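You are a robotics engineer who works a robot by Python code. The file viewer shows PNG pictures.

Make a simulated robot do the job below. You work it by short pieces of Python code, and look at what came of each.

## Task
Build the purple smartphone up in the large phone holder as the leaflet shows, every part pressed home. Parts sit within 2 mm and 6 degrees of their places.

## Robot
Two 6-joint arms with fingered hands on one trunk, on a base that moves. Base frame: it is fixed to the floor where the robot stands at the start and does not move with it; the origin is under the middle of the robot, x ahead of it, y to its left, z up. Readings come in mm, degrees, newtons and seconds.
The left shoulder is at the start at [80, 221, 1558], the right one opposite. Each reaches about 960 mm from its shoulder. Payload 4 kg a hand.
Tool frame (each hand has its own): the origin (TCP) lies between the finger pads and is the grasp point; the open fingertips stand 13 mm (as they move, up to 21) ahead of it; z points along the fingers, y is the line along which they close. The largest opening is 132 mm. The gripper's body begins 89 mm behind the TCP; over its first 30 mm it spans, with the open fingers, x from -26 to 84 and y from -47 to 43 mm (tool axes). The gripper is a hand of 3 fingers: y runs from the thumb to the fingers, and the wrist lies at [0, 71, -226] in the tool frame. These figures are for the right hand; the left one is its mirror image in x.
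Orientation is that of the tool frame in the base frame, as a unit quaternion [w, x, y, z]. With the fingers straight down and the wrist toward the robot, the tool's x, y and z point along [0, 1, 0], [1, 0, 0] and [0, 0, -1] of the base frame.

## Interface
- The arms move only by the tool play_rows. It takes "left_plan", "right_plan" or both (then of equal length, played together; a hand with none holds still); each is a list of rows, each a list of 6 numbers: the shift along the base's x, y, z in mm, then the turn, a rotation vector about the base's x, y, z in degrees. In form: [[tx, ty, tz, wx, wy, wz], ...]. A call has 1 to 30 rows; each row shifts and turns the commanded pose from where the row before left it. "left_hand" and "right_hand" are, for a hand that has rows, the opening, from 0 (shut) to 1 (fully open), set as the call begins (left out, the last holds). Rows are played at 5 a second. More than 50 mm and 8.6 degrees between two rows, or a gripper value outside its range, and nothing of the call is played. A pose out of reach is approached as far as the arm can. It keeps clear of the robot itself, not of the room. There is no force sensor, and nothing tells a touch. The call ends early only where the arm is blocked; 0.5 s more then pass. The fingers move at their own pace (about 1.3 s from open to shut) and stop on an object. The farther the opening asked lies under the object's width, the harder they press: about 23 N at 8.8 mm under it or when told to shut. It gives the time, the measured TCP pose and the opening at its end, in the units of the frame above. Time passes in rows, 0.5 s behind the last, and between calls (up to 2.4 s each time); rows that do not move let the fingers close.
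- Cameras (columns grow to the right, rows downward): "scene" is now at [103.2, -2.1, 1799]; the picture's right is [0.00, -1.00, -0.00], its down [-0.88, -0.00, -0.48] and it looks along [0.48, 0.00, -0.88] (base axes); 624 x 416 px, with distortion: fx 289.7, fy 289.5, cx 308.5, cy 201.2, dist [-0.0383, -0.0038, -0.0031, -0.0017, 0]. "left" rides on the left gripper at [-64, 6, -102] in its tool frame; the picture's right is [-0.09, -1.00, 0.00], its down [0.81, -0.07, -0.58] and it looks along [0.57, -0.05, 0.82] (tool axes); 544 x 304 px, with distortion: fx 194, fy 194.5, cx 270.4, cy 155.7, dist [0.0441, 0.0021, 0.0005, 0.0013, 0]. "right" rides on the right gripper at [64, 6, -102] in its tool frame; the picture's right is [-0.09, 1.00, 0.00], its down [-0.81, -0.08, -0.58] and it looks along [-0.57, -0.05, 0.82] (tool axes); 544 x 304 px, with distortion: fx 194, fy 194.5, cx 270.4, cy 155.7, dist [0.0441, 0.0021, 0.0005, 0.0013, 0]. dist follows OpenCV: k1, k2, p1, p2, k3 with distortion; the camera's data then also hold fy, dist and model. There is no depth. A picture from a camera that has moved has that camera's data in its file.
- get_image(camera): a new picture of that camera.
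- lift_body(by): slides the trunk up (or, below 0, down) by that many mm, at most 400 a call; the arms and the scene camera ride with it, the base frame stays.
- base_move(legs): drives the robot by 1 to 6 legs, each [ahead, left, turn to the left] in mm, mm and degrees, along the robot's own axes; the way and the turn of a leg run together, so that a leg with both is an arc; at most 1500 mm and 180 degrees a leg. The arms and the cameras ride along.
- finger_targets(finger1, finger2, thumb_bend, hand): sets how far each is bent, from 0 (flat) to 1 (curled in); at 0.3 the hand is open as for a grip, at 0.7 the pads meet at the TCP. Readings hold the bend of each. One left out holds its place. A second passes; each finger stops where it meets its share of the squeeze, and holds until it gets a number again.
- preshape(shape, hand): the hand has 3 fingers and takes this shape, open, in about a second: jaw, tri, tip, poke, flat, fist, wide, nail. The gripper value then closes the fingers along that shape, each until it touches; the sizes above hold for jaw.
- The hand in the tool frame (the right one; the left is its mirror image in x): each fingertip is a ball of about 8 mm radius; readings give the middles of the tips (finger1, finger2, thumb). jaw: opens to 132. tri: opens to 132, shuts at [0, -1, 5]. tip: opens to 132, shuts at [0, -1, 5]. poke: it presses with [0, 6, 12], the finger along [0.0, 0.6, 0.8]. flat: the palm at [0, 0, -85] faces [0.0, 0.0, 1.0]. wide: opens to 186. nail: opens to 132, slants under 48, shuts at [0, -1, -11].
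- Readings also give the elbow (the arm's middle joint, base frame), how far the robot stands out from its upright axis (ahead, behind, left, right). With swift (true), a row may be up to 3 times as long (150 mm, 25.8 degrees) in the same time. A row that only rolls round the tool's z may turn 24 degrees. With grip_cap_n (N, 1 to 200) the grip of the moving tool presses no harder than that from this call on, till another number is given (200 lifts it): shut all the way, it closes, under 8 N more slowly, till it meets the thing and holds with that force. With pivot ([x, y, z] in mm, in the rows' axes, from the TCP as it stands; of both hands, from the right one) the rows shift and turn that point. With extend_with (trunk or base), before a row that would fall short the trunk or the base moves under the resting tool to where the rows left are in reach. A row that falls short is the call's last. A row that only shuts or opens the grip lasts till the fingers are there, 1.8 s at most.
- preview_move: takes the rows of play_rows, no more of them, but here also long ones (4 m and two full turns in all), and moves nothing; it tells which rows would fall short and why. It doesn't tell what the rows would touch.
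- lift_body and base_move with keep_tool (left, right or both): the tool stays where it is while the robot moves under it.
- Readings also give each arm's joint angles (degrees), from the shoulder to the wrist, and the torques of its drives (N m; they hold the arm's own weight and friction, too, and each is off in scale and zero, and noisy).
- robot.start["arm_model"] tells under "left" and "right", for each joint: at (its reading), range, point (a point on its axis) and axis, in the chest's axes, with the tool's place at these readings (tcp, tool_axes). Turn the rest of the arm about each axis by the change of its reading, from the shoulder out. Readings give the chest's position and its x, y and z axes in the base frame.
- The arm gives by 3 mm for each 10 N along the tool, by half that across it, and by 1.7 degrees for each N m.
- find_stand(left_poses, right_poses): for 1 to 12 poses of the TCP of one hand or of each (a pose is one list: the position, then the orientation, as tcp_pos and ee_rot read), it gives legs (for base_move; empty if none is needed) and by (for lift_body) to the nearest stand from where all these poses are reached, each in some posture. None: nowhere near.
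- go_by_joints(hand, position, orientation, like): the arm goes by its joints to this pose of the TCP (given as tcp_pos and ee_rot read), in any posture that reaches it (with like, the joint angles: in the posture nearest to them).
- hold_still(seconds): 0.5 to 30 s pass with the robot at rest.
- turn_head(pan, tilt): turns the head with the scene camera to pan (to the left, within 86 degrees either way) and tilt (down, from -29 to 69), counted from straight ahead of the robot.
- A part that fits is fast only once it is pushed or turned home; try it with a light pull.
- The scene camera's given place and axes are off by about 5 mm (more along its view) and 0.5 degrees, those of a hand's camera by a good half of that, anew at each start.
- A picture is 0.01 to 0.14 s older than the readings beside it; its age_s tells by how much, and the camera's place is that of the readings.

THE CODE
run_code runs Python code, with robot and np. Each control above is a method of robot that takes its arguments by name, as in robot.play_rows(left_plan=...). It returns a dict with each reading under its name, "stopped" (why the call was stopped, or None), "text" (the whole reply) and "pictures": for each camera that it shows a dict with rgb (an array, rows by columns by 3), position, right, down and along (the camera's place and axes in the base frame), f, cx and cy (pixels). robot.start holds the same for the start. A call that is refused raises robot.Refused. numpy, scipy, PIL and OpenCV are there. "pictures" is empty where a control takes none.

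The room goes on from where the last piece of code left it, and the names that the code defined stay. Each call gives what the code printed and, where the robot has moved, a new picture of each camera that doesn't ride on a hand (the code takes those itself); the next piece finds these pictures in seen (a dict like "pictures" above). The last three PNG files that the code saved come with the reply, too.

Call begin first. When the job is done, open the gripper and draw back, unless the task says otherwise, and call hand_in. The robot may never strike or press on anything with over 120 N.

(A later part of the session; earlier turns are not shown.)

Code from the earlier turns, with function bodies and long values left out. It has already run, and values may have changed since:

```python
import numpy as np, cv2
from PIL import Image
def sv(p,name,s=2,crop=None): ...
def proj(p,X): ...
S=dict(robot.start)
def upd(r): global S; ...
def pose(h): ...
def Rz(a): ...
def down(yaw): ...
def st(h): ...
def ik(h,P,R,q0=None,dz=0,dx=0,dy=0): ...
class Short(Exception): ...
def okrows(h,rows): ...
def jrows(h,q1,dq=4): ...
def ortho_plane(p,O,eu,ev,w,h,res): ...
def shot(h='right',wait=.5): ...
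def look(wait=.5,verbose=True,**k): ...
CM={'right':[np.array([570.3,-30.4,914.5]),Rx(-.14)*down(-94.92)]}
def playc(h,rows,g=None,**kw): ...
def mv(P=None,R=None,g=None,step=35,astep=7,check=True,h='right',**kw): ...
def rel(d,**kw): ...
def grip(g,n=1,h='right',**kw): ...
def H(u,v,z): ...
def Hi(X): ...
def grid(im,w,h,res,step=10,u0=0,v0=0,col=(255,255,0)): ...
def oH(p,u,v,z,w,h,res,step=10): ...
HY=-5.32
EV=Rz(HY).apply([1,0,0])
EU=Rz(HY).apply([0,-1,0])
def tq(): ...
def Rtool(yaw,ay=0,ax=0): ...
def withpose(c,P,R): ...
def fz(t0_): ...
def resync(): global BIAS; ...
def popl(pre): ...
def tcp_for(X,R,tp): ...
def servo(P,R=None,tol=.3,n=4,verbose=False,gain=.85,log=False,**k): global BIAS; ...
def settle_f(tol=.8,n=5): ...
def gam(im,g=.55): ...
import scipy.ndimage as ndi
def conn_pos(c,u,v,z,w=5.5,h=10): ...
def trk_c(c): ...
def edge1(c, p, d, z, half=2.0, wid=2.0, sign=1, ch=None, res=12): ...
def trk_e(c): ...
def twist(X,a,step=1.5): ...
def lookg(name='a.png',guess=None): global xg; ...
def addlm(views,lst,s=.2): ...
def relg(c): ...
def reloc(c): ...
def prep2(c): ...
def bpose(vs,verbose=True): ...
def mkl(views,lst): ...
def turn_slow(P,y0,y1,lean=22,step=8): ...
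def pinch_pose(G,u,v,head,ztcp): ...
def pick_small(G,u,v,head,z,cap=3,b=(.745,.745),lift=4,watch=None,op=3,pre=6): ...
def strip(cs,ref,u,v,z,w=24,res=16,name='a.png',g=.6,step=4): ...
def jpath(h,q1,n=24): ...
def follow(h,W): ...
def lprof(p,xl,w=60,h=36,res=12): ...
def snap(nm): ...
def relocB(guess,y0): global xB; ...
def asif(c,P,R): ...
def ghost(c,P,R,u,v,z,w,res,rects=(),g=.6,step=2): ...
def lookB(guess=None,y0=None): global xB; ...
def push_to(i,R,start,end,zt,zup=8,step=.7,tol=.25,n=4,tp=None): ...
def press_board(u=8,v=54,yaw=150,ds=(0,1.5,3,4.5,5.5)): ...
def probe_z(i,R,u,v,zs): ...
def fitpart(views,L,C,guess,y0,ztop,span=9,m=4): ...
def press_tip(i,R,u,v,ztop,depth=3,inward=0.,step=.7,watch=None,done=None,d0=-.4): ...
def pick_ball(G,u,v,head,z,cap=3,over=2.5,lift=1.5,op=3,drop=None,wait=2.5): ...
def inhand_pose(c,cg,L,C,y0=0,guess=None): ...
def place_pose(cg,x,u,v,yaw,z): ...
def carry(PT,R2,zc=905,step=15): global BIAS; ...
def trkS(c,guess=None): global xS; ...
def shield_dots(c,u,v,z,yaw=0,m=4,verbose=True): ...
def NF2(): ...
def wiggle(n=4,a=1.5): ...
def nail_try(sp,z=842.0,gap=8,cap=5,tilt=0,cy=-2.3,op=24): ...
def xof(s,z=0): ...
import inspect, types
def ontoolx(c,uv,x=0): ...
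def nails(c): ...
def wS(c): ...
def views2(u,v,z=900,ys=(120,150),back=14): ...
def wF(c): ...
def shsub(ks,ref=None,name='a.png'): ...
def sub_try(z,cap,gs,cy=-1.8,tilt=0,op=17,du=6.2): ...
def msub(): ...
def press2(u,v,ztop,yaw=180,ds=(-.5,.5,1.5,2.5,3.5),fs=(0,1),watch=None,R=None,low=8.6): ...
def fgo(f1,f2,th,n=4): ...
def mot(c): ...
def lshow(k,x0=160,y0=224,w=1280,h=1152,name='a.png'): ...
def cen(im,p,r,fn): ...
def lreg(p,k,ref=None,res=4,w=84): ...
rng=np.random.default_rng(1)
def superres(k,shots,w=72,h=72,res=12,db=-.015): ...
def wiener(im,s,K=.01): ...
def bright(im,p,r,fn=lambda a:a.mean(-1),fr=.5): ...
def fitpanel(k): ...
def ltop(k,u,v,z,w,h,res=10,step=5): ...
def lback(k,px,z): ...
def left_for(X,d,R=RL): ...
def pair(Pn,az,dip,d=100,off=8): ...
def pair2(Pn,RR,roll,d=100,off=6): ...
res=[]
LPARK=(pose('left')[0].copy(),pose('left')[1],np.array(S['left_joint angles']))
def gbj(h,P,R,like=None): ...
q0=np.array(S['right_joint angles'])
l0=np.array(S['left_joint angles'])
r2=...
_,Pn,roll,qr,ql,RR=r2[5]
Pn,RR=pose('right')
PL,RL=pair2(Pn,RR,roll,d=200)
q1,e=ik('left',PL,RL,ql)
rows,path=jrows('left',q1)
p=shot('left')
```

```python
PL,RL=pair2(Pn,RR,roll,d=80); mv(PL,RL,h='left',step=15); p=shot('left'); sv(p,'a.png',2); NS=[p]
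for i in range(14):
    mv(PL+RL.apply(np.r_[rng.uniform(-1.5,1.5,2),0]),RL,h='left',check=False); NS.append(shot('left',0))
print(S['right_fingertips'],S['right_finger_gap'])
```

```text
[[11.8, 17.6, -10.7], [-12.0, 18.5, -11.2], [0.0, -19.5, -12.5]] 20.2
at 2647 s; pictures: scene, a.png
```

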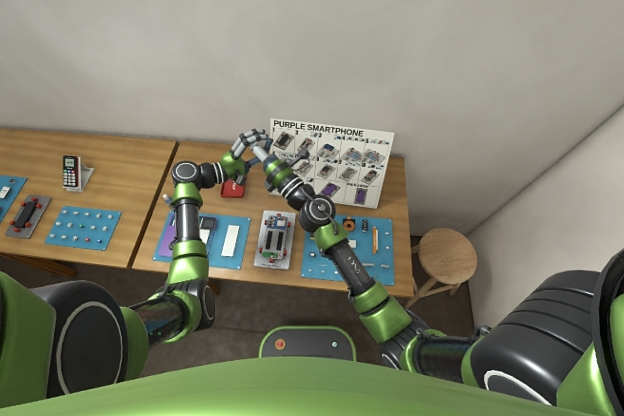

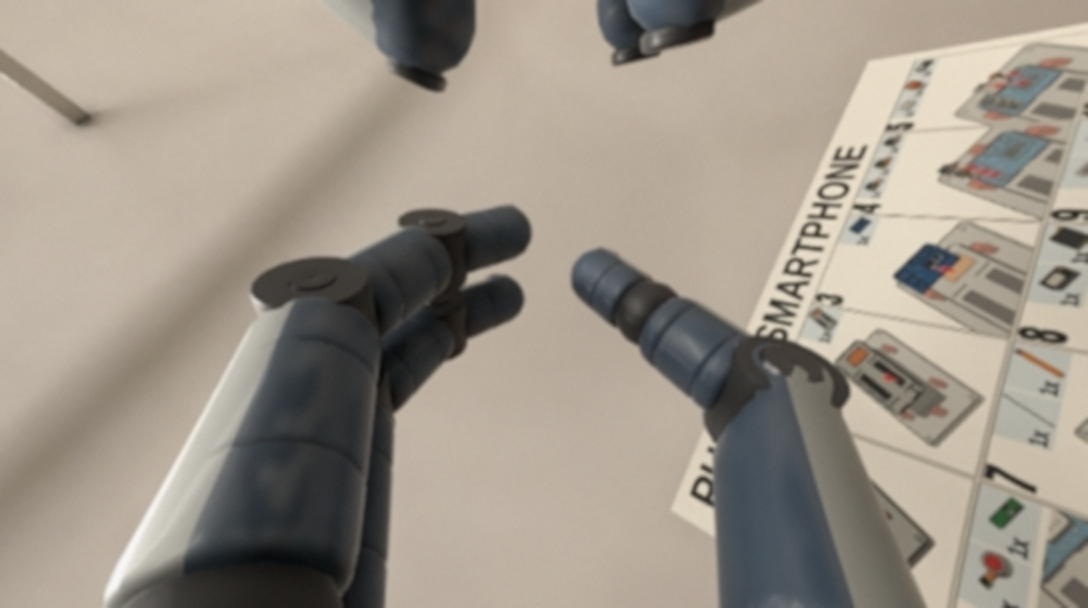

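```python
def nailshot(y,x,d=85):
    X=Pn+RR.apply([x,y,2]); PL,RL=pair2(X,RR,0,d=d,off=11); mv(PL,RL,h='left',step=10,astep=4); return shot('left')
def sideimg(p,x,y,z=-8,w=30,h=26,res=24):
    O=Pn+RR.apply([x,y-w/2,z-h/2]); im=ortho_plane(p,O,RR.apply([0,1,0]),RR.apply([0,0,1]),w,h,res); return grid(im,w,h,res,2,y,-z)
pT=nailshot(-18,0); pF=nailshot(13,-12,80)
Image.fromarray(np.hstack([gam(sideimg(pT,0,-22),.7),gam(sideimg(pF,-12,20),.7)])).save('a.png'); sv(pF,'b.png',2)
```

```text
at 2651 s; pictures: scene, a.png, b.png
```

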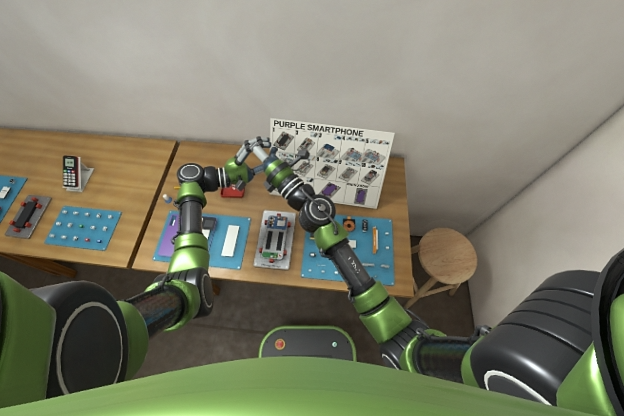

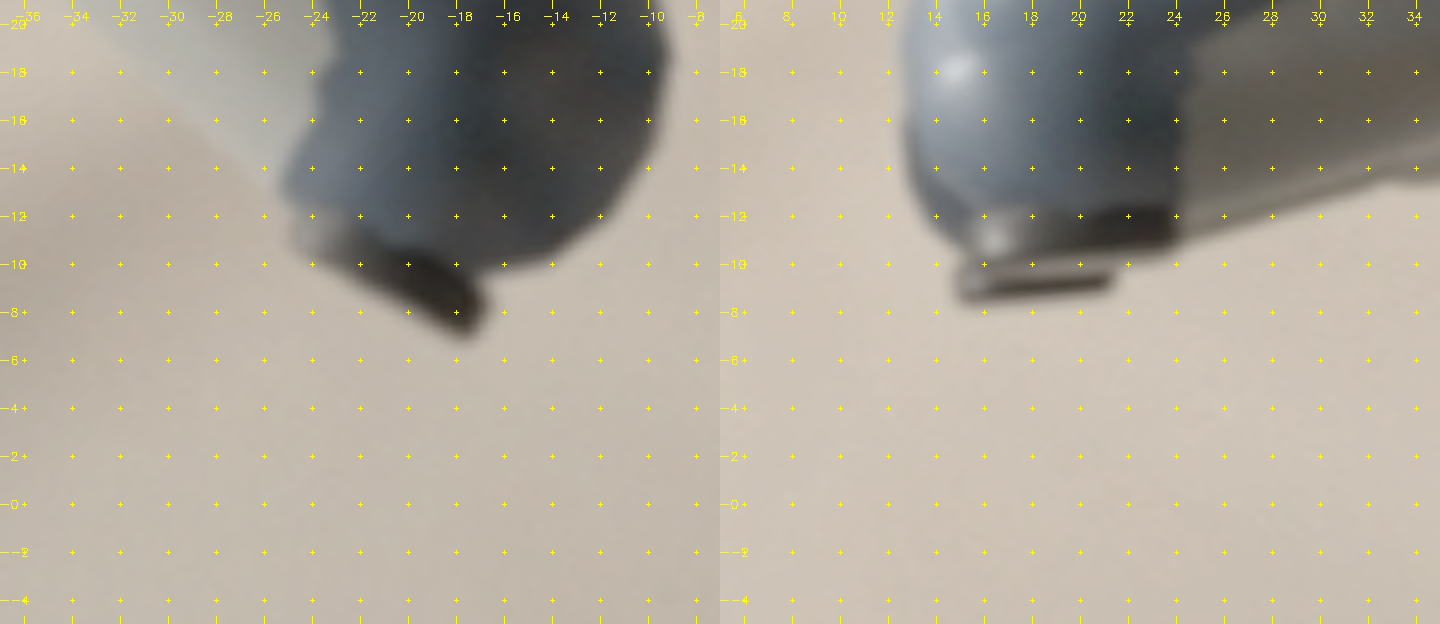

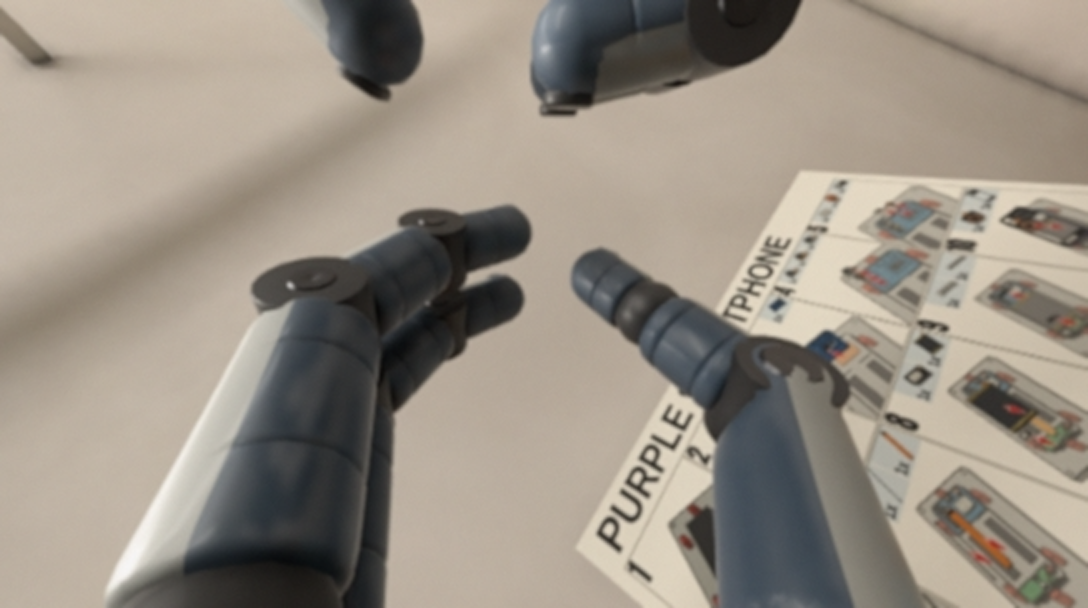

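```python
def nailshot(y,x,d=85,z=-8.5):
    X=Pn+RR.apply([x,y,z+5]); PL,RL=pair2(X,RR,0,d=d,off=8); mv(PL,RL,h='left',step=10,astep=4); return shot('left')
pT=nailshot(-17,0,85,-9); pF=nailshot(15.5,-12,80,-11)
Image.fromarray(np.hstack([gam(sideimg(pT,0,-20,-16),.7),gam(sideimg(pF,-12,22,-17),.7)])).save('a.png')
```

```text
at 2654 s; pictures: scene, a.png
```

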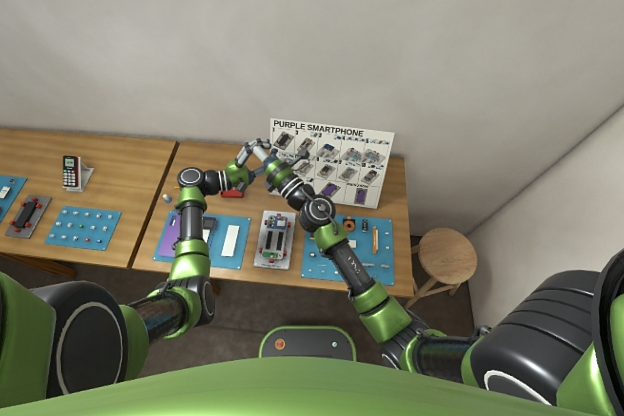

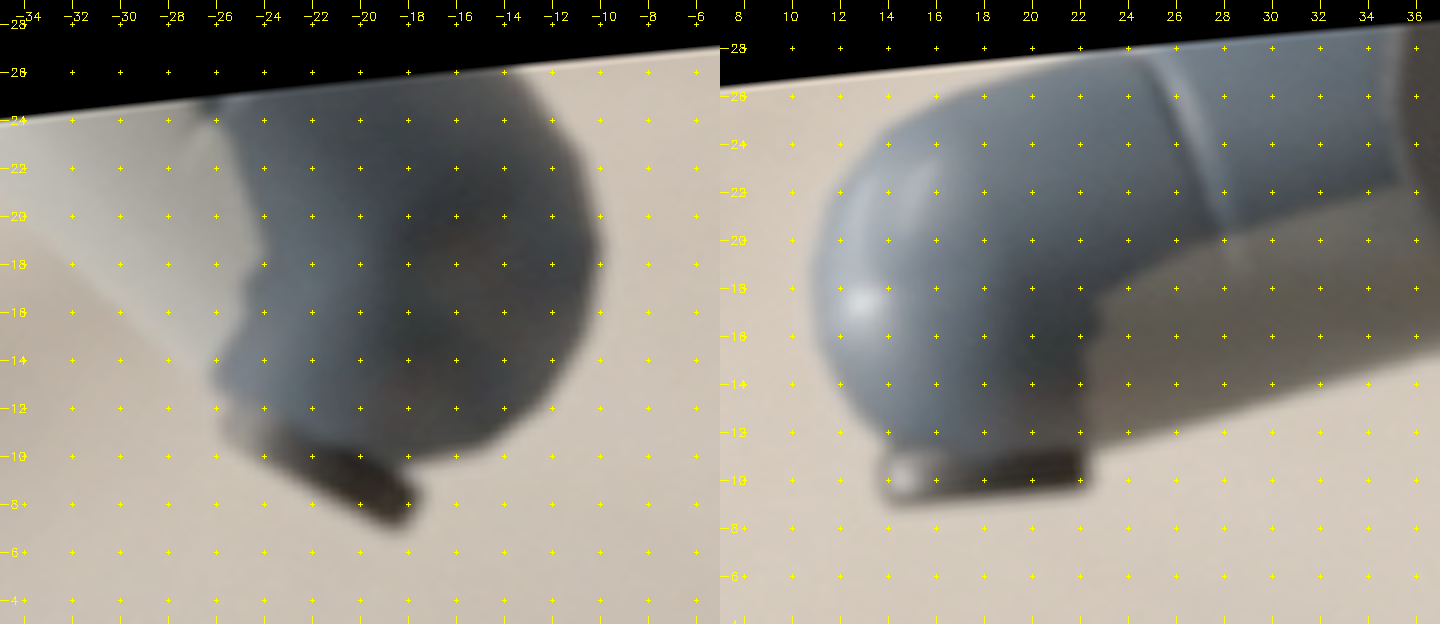

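```python
ims=[]; X=Pn+RR.apply([0,0,-4]); PL,RL=pair2(X,RR,0,d=95,off=11); mv(PL,RL,h='left',step=10,astep=4)
for cap in (2,6,15):
    grip(0,3,grip_cap_n=cap); upd(robot.hold_still(seconds=3)); p=shot('left'); print(cap,S['right_fingertips'],S['right_finger_gap']); ims.append(gam(sideimg(p,-6,0,-15,30,26,17),.6))
Image.fromarray(np.hstack(ims)).save('a.png')
grip(20/132,2,grip_cap_n=200); X=Pn+RR.apply([0,0,14]); PL,RL=pair2(X,RR,0,d=100,off=11); mv(PL,RL,h='left',step=10,astep=4)
upd(robot.preshape(shape='jaw',hand='right')); ims=[]
for g in (12,63):
    grip(g/132,2); settle_f(); p=shot('left'); print(g,S['right_fingertips']); ims.append(gam(np.hstack([sideimg(p,0,-g/2-10,1,30,28,14),sideimg(p,-12,g/2+10,1,30,28,14)]),.6))
Image.fromarray(np.vstack(ims)).save('b.png')
```

```text
2 [[11.5, 5.5, -11.0], [-11.6, 5.8, -10.9], [0.0, -4.7, -11.9]] 0.0
6 [[13.0, 4.1, -10.7], [-12.0, 4.9, -10.6], [-0.4, -3.8, -11.5]] 0.0
15 [[12.4, 3.8, -10.5], [-11.9, 3.5, -11.9], [0.6, -2.8, -14.1]] 0.0
12 [[11.3, 13.9, 5.8], [-11.9, 13.9, 5.1], [-0.1, -14.3, 4.4]]
63 [[11.3, 38.5, 5.4], [-12.4, 39.3, 4.3], [0.1, -40.7, 4.5]]
at 2679 s; pictures: scene, a.png, b.png
```

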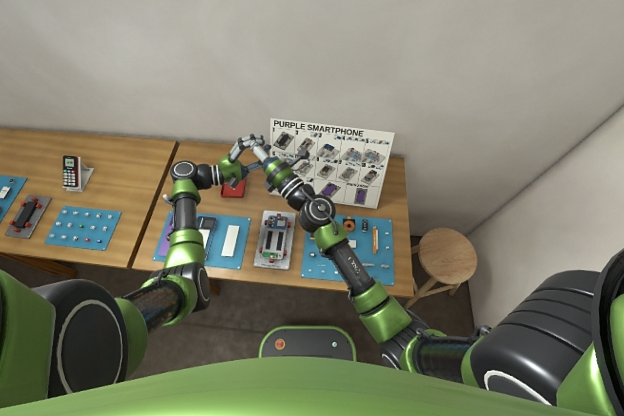

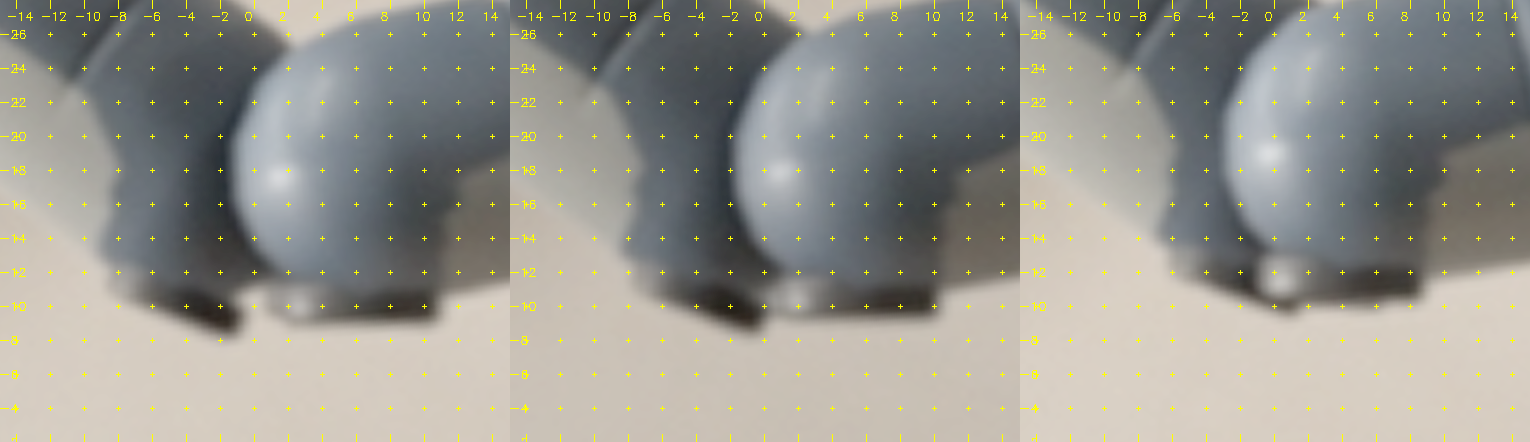

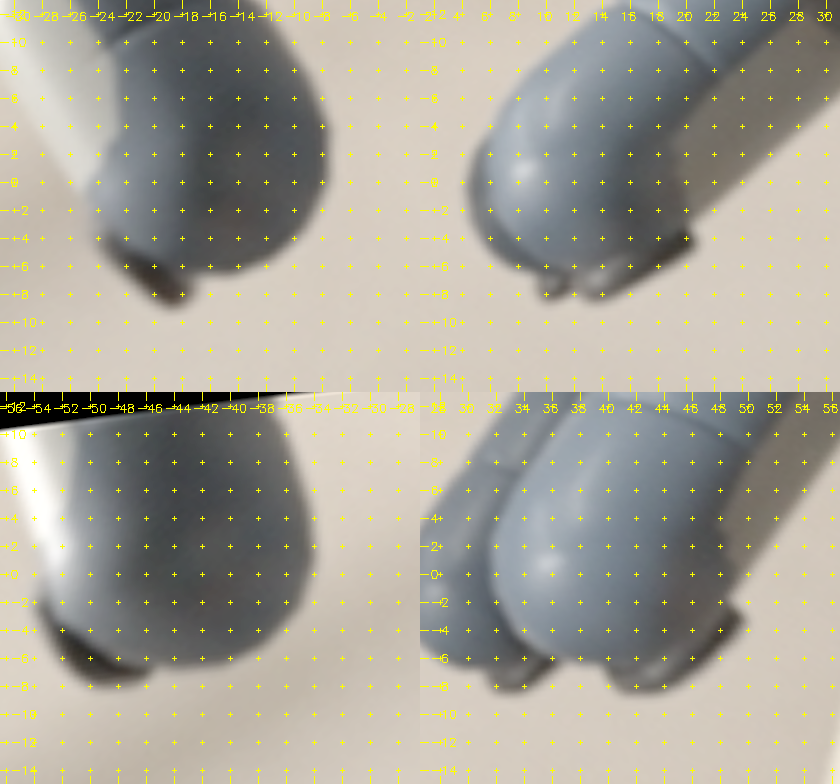

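```python
PL,RL=pair2(Pn,RR,roll,d=200); mv(PL,RL,h='left',step=20,astep=5)
rows,path=jrows('left',LPARK[2]); print(path.min(0).round(0),okrows('left',rows)[0]); playc('left',rows); grip(1.,1,h='left'); st('left')
qd,e=ik('right',np.array([540,-200,1100.]),down(HY+170),[-38,0,0,120,-29,-85,-140]); rows,path=jrows('right',qd); print(e,path.min(0).round(0),path.max(0).round(0),okrows('right',rows)[0])
assert path[:,2].min()>1060 and path[:,0].max()<780
playc('right',rows); resync(); mv(H(205,-80,905),HY+178); st('right'); c=look(sp=3,sr=.6); BIAS=c['cmd']-c['Pc']; print(BIAS); sv(c,'a.png',2)
```

```text
[ 624.   54. 1139.] True
left t 2688.6 [ 627.7  444.  1313.2] rv [ 47.8 -44.8 -26.3] gap 131.9 J [38.1, 8.5, 0.0, 128.6, -30.2, -90.9, -60.5] chestz 1580.8
3.5244197292116435e-13 [ 540. -200. 1100.] [ 732.  -35. 1227.] False
right t 2696.7 [ 521.9 -233.3  905.2] rv [  0.5  -0.2 172.6] gap 63.4 J [-32.2, -15.2, 0.0, 98.6, -29.9, -54.7, -128.9] chestz 1580.8
loc {'hBR': 0.08, 'rBL': 0.09, 'bat4': 0.08, 'spk': 0.04, 'ris1': 0.1, 'coaxL': 0.03, 'coaxR': 0.24} {'plateB': (1, -0.5), 'matRL': (10, 0.04), 'matRB': (5, -0.07), 'matRT': (2, -0.01), 'sBRT': (2, -0.31)} d [ 0.99 -0.62 -0.07  0.17  0.19  0.03] sig [0.17 0.2  0.28 0.12 0.11 0.06]
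[-1.23741911  0.76115034 -0.00605018]
at 2697 s; pictures: scene, a.png
```

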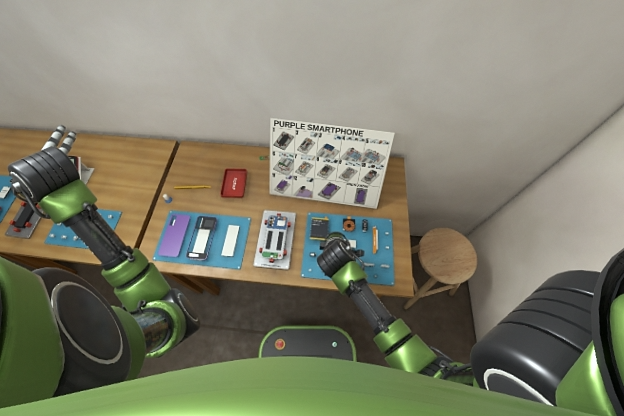

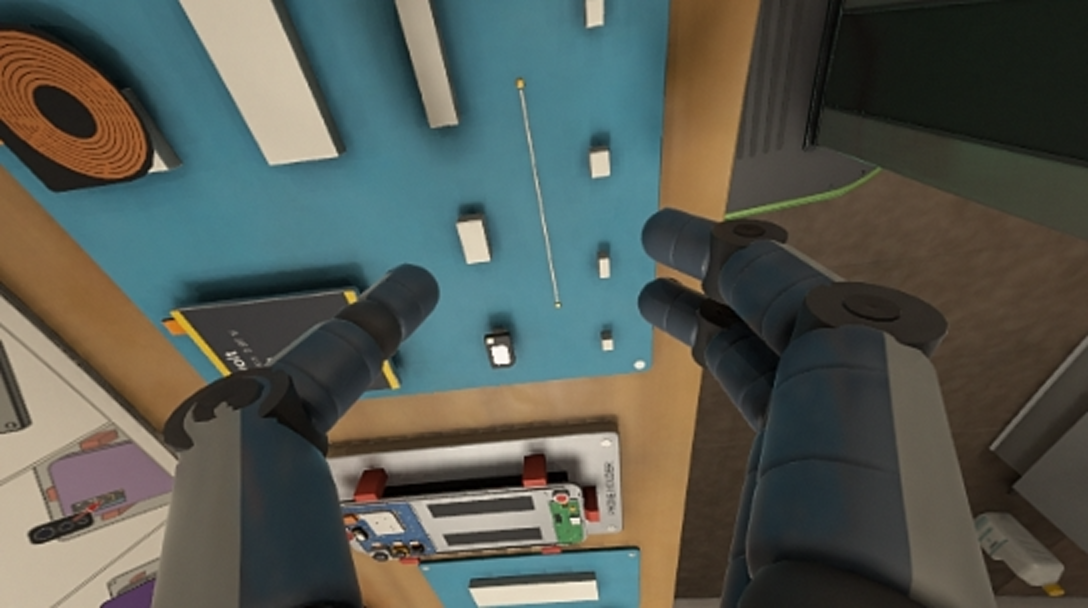

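```python
popl('coax'); upd(robot.preshape(shape='nail',hand='right')); grip(36/132,2,grip_cap_n=200); settle_f(); print(S['right_fingertips'])
def TN(): return np.array([0,S['right_fingertips'][2][1]+.3,-.5])
def FN(i=None):
    T=np.array(S['right_fingertips']); return np.array([0,T[:2,1].mean()-5.,-1.7]) if i is None else np.array([(12,-12)[i],T[i,1]-5.,-1.7])
R=Rtool(HY+92.2,0,-8); tp=TN(); print([R.apply(FN(i)-tp).round(1) for i in (0,1)])
def rodfit(c,pts,z=845.1,half=4):
    out=[]
    for p in pts:
        s=np.arange(-half,half,1/12); X=np.array([H(p[0]+b,p[1]+a,z) for a in s for b in np.linspace(-2,2,5)]); uv=proj(c,X).astype(np.float32)
        g=cv2.remap(c['rgb'].astype(np.float32),uv[:,:1],uv[:,1:],cv2.INTER_CUBIC).reshape(len(s),5,3).mean(1)[:,0]; d=ndi.gaussian_filter1d(g,4)-ndi.gaussian_filter1d(g,16); i=d.argmax()
        if d[i]>4: out.append((p[0],p[1]+s[i]))
    out=np.array(out); k=np.polyfit(out[:,0],out[:,1],1); r=out[:,1]-np.polyval(k,out[:,0]); m=np.abs(r)<.5
    if m.sum()>=3: k=np.polyfit(out[m,0],out[m,1],1)
    return k,int(m.sum())
P=tcp_for(H(260,-78.1,844.35),R,tp); mv(P+BIAS+[0,0,20],R); c=servo(P+[0,0,20],R,n=1); mv(P+BIAS+[0,0,2.5],R,step=4,check=False); c=servo(P+[0,0,2.5],R,n=2); t0_=tq(); b=CM['right'][0]-c['Pc']
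for d in (1.5,.8,.1,-.6,-1.3):
    mv(P+b+[0,0,d],step=1,check=False); c=look(verbose=False,sp=2); print(d,Hi(c['Pc']+c['Rcor'].apply(tp)).round(2),round(fz(t0_),1),S['right_fingertips'][2])
mv(P+b+[0,0,.6],step=1,check=False); c=look(verbose=False); print(rodfit(c,[(u,-80) for u in range(170,250,8)])); sv(c,'a.png',2)
```

```text
[[12.4, 26.1, -10.0], [-12.7, 25.5, -10.7], [-0.2, -27.3, -12.0]]
[array([-9.4, 48. ,  7.9]), array([14.5, 46.1,  7.8])]
servo [233.18, -79.48, 867.67] [92.21, 7.95, -0.36] err [ 0.35 -0.07 -0.06] n 9 bias [-0.7  1.3  0.4]
servo [232.84, -79.12, 849.75] [92.21, 7.97, -0.31] err [-0.04 -0.37  0.36] n 8 bias [-1.   1.6  0.4]
1.5 [259.98 -78.16 846.05] -1.3 [-0.2, -27.3, -12.0]
0.8 [260.38 -78.29 845.57] 0.7 [-0.2, -27.3, -12.0]
0.1 [259.95 -78.44 844.82] 0.3 [-0.2, -27.3, -12.0]
-0.6 [259.97 -78.1  843.94] 0.1 [-0.2, -27.3, -12.0]
-1.3 [260.48 -77.89 843.39] 1.2 [-0.2, -27.3, -12.0]
(array([  0.0375, -87.75  ]), 4)
at 2714 s; pictures: scene, a.png
```

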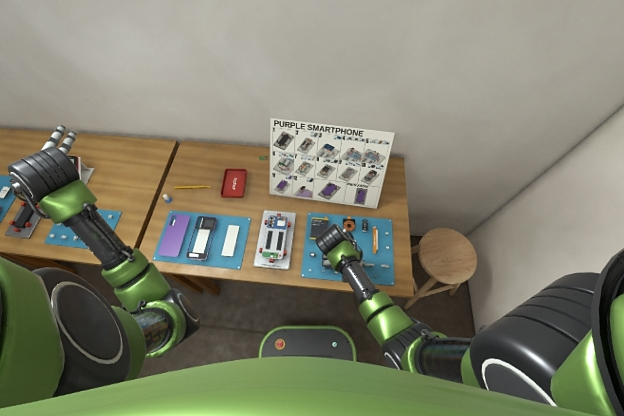

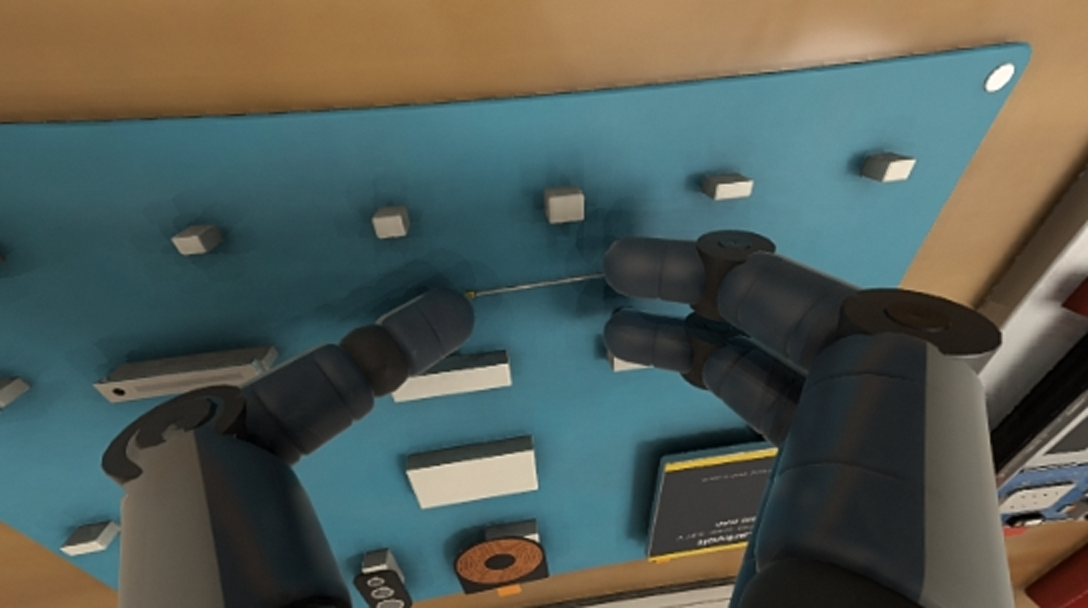

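```python
def tipX(c,tp): return Hi(c['Pc']+c['Rcor'].apply(tp))
mv(P+b+[0,0,-.2],step=1,check=False); ks=[]; c=look(verbose=False)
for u1 in (252,238,220):
    X=tipX(c,tp); k,n=rodfit(c,[(u,-78.3+(u-254)*.038) for u in np.arange(X[0]-40,X[0]-10,4)]); tgt=H(u1,np.polyval(k,u1),844.15)
    mv(CM['right'][0]+tgt-H(*X),step=2,check=False); c=look(verbose=False); ks.append(c); print(tipX(c,tp).round(2),k.round(4),n,c['nfid'])
Image.fromarray(np.vstack([grid(gam(oH(c,200,-80,845.2,130,20,11,0),.7),130,20,11,5,200,-80) for c in ks])).save('a.png')
```

```text
[251.76 -78.67 844.57] [  0.0373 -87.7053] 8 9
[238.16 -78.64 843.98] [  0.0333 -87.0027] 8 9
[220.15 -79.84 843.97] [  0.0358 -87.0722] 8 9
at 2723 s; pictures: scene, a.png
```

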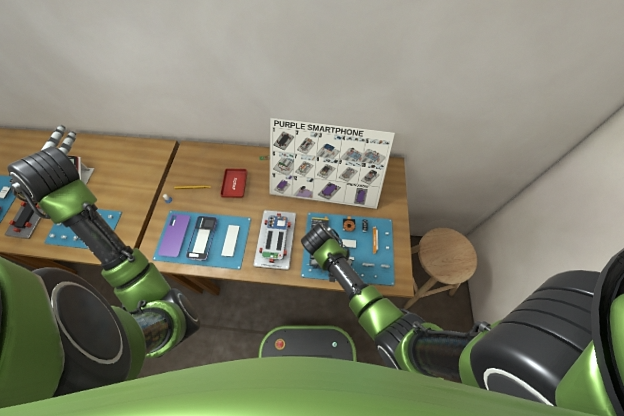

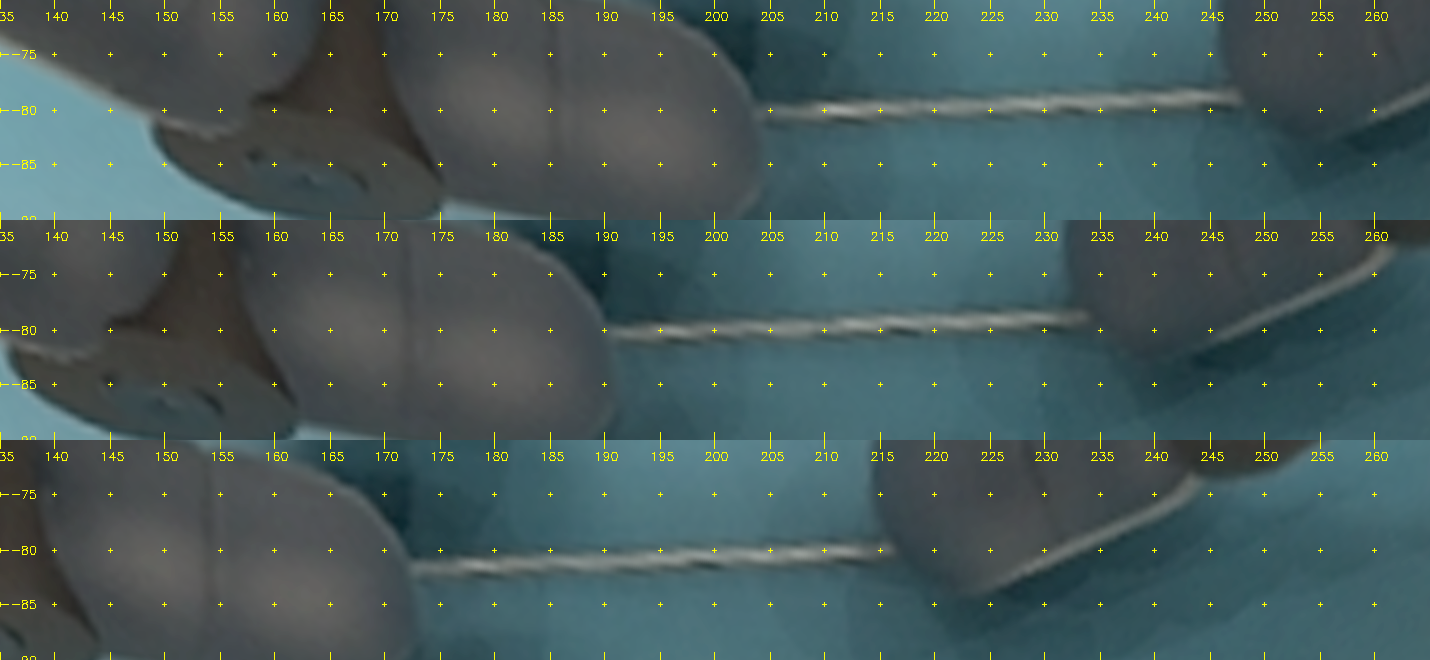

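```python
ks=[]
for u1 in (203,186,170):
    X=tipX(c,tp); k,n=rodfit(c,[(u,np.polyval(k,u)) for u in np.arange(X[0]-40,X[0]-10,4)]); tgt=H(u1,np.polyval(k,u1),844.15)
    mv(CM['right'][0]+tgt-H(*X),step=2,check=False); c=look(verbose=False); ks.append(c); print(tipX(c,tp).round(2),k.round(4),n,c['nfid'])
mv(CM['right'][0]+EU*2,check=False); rel([0,0,30],step=6,check=False)
mv(H(90,-83,885)+BIAS,HY+182); c=look(); BIAS=c['cmd']-c['Pc']; mv(H(70,-83,885)+BIAS); c2=look(verbose=False)
Image.fromarray(np.vstack([grid(gam(oH(q,118,-83,845.2,130,24,11,0),.7),130,24,11,5,118,-83) for q in (c,c2)])).save('a.png'); sv(c,'b.png',2)
```

```text
[203.11 -80.6  844.09] [  0.0363 -87.7935] 8 8
[185.95 -80.67 843.91] [  0.0323 -87.174 ] 8 9
[170.31 -82.02 844.37] [  0.0343 -87.0122] 8 10
loc {'hBL': 0.29, 'hBR': 0.25, 'rBL': 0.18, 'lBR': 0.21, 'frS1': 0.11, 'frS2': 0.14, 'frS4': 0.19, 'bat4': 0.27, 'spk': 0.2, 'subC': 0.21, 'motor': 0.17} {'stripLL': (14, -0.01), 'stripLR': (14, -0.07), 'stripLB': (3, 0.08), 'stripLT': (3, -0.03), 'stripRL': (11, 0.04), 'stripRR': (6, 0.18), 'stripRB': (3, 0.1), 'plateL': (1, -0.04), 'plateB': (11, -0.26), 'plateT': (3, -0.09), 'matRL': (14, -0.09), 'matRB': (2, -0.11), 'sTRT': (2, 0.3), 'sBLL': (1, -0.06), 'sBLT': (2, -0.09), 'sBRT': (2, -0.03), 'sBL': (2, 0.01), 'sBB': (3, 0.03)} d [-0.42  1.03 -0.45  0.04  0.08  0.02] sig [0.06 0.09 0.13 0.06 0.04 0.03]
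at 2739 s; pictures: scene, a.png, b.png
```

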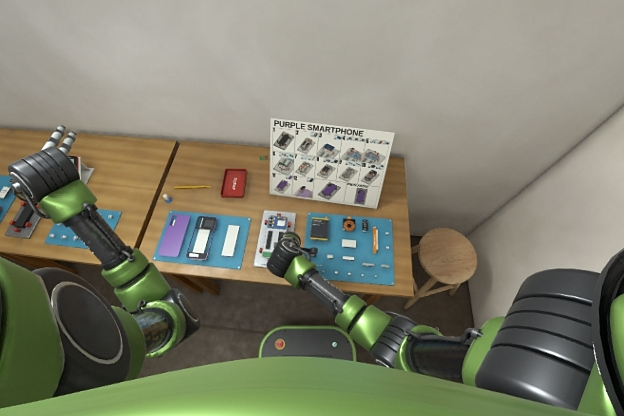

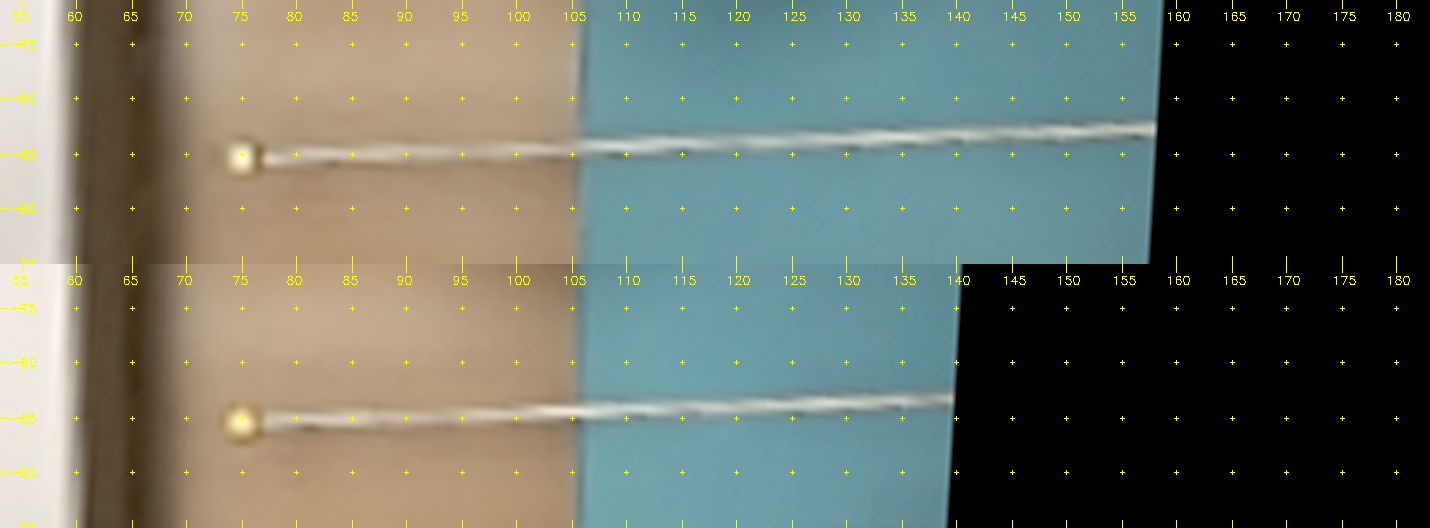

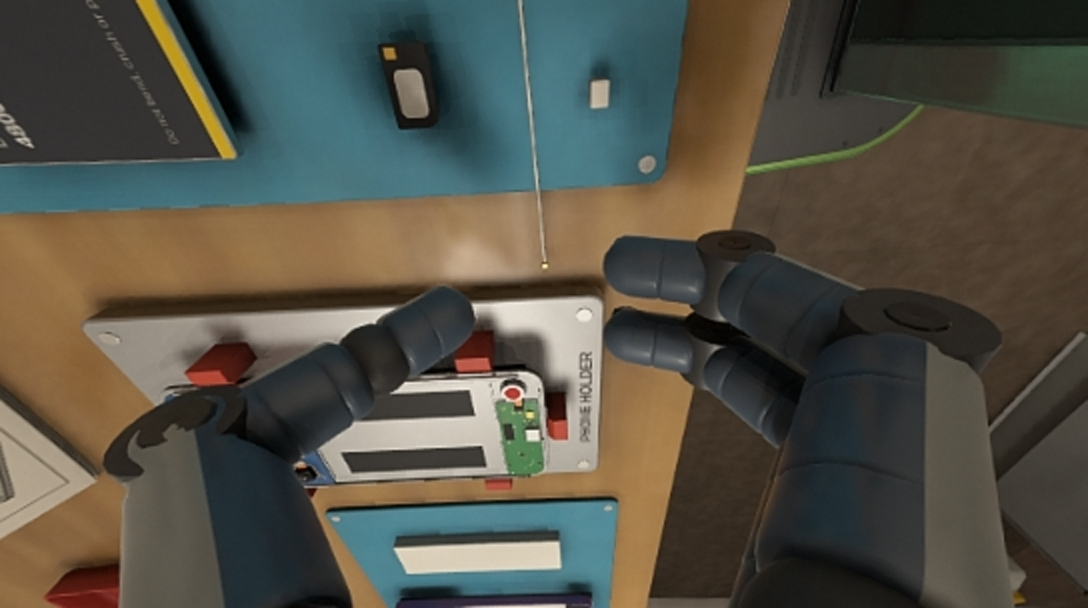

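```python
R=Rtool(HY+92,0,-8); tp=TN(); P=tcp_for(H(178,-81.9,844.2),R,tp); mv(P+BIAS+[0,0,25],R); c=servo(P+[0,0,25],R,n=1); mv(P+BIAS+[0,0,2],R,step=4,check=False); c=servo(P+[0,0,2],R,n=2)
mv(P+BIAS,R,step=1,check=False); c=look(verbose=False); X=tipX(c,tp); mv(CM['right'][0]+H(167.5,-82.25,844.2)-H(*X),step=1.5,check=False); c=look(verbose=False); print(tipX(c,tp),S['right_fingertips'])
mv(CM['right'][0]+EU*2,check=False); rel([0,0,30],step=6,check=False)
mv(H(88,-84,880)+BIAS,HY+182); grip(14/132,2,grip_cap_n=200); c=look(verbose=False); BIAS=c['cmd']-c['Pc']
k,n=rodfit(c,[(u,-85.3+(u-75)*.033) for u in np.arange(80,150,6)]); print(k,n)
Image.fromarray(np.vstack([grid(gam(oH(q,108,-83,845.2,100,24,14,0),.7),100,24,14,5,108,-83) for q in (c,)])).save('a.png')
```

```text
servo [151.31, -82.48, 872.28] [91.94, 7.86, -0.66] err [-0.33  0.33  0.21] n 13 bias [0.5 0.4 1.1]
servo [151.42, -83.26, 850.01] [91.91, 8.3, -0.47] err [ 0.45  0.37 -0.52] n 10 bias [0.4 1.1 1.1]
[167.51944738 -82.12558204 844.0332906 ] [[12.4, 26.1, -10.0], [-12.7, 25.5, -10.7], [-0.4, -27.5, -11.6]]
[  0.03198019 -87.75003885] 12
at 2759 s; pictures: scene, a.png
```

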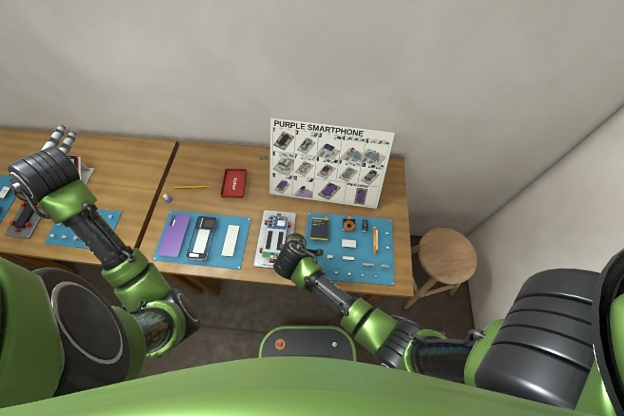

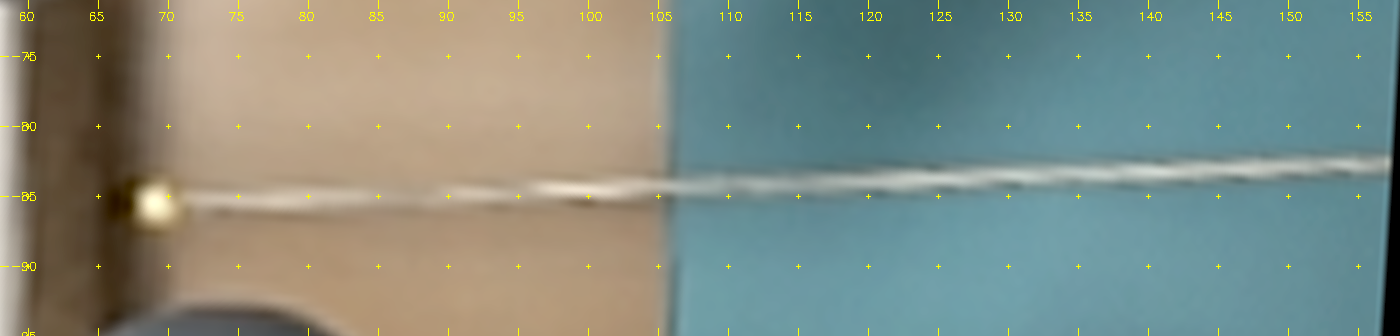

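```python
R=down(HY+181.8); P=tcp_for(H(87.3,np.polyval(k,87.3),840.45),R,[0,-.5,0]); settle_f(); print(S['right_fingertips'])
mv(P+BIAS+[0,0,16],R,step=8); servo(P+[0,0,16],R,n=1); mv(P+BIAS+[0,0,4],R,step=3,check=False); servo(P+[0,0,4],R,n=1); mv(P+BIAS,R,step=1.5,check=False); ca=servo(P,R,n=2,tol=.25)
grip(5/132,3,grip_cap_n=3); upd(robot.hold_still(seconds=2)); k1=look(verbose=False); print(S['right_fingertips'])
grip(0,3,grip_cap_n=6); upd(robot.hold_still(seconds=3)); cb=look(verbose=False); print(S['right_fingertips'],Hi(cb['Pc']).round(2))
rel([0,0,3],step=.8,check=False); k2=look(verbose=False); print(S['right_fingertips'],Hi(k2['Pc']).round(2))
def shrod(ks,ref,name='a.png'): Image.fromarray(np.vstack([grid(gam(oH(withpose(q,ref['Pc'],ref['Rcor']) if ref is not None else q,105,-84,844.9,90,18,15,0),.7),90,18,15,5,105,-84) for q in ks])).save(name)
shrod([ca,k1,cb,k2],cb)
```

```text
[[12.5, 15.1, -10.5], [-12.5, 15.4, -11.1], [0.0, -15.7, -12.3]]
servo [87.2, -85.4, 856.15] [181.41, -0.11, -0.14] err [-0.07 -0.11  0.3 ] n 17 bias [0.9 0.5 1.2]
servo [87.33, -86.09, 845.03] [181.9, 0.28, 0.39] err [ 0.64 -0.04 -0.58] n 18 bias [0.7 0.4 0.7]
servo [86.73, -85.5, 840.47] [181.9, 0.13, -0.03] err [-0.01 -0.59 -0.02] n 17 bias [0.5 0.5 0.9]
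[[12.3, 11.1, -10.7], [-11.6, 10.4, -10.9], [-0.2, -12.0, -11.3]]
[[12.2, 4.6, -11.3], [-11.7, 3.9, -11.2], [0.3, -4.6, -13.4]] [ 86.76 -85.49 840.64]
[[12.2, 4.6, -11.3], [-11.7, 3.9, -11.2], [0.3, -4.6, -13.4]] [ 87.22 -84.93 843.32]
at 2779 s; pictures: scene, a.png
```

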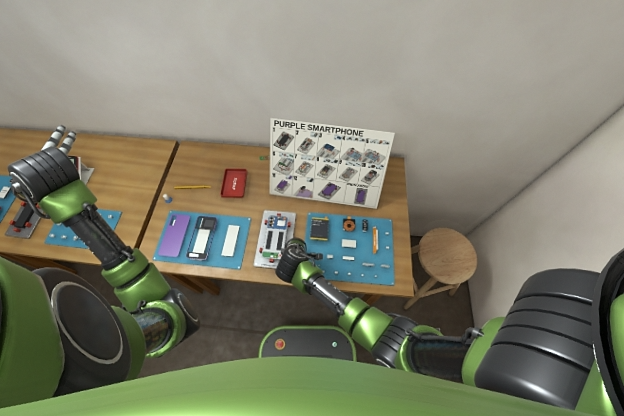

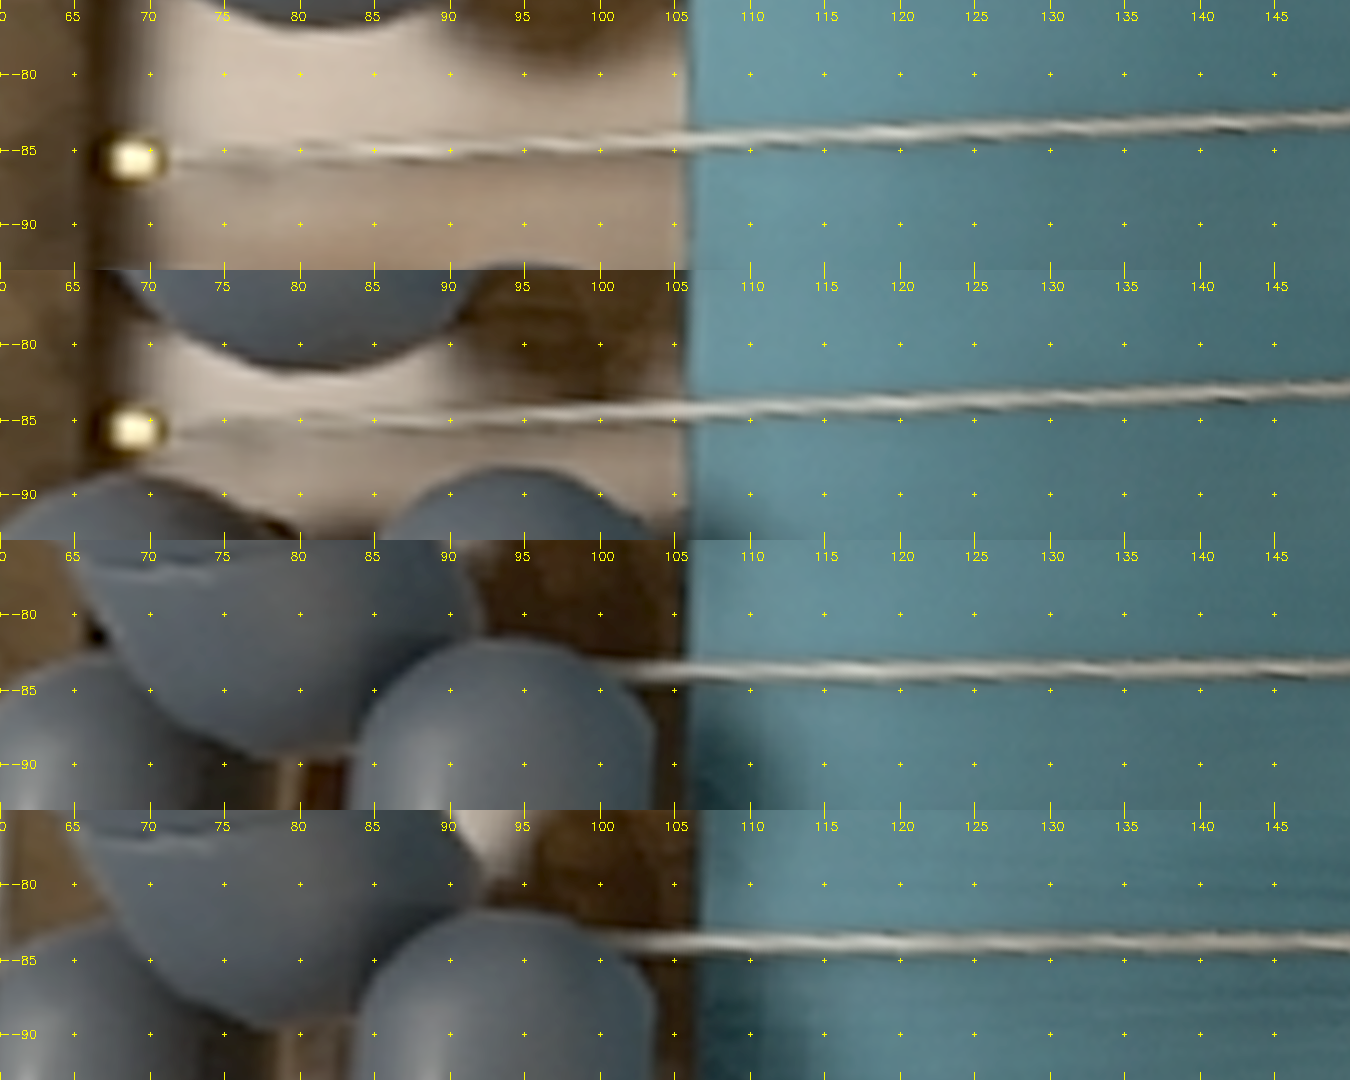

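```python
rel([0,0,4],step=1,check=False); wiggle(3); k3=look(verbose=False)
mv(CM['right'][0]+EV*3,Rz(5)*CM['right'][1],step=1.5,astep=1.5,check=False); k4=look(verbose=False); print(S['right_fingertips'])
shrod([cb,k3,k4],cb); sv(k4,'b.png',2)
for q in (cb,k3,k4): print(rodfit(withpose(q,cb['Pc'],cb['Rcor']),[(u,-83.8) for u in np.arange(108,150,5)],z=844.9))
```

```text
[[12.2, 4.6, -11.3], [-11.7, 3.9, -11.2], [0.3, -4.6, -13.4]]
(array([  0.00527778, -84.30888889]), 9)
(array([ -0.00166667, -83.67      ]), 9)
(array([ -0.00166667, -83.67      ]), 9)
at 2785 s; pictures: scene, a.png, b.png
```

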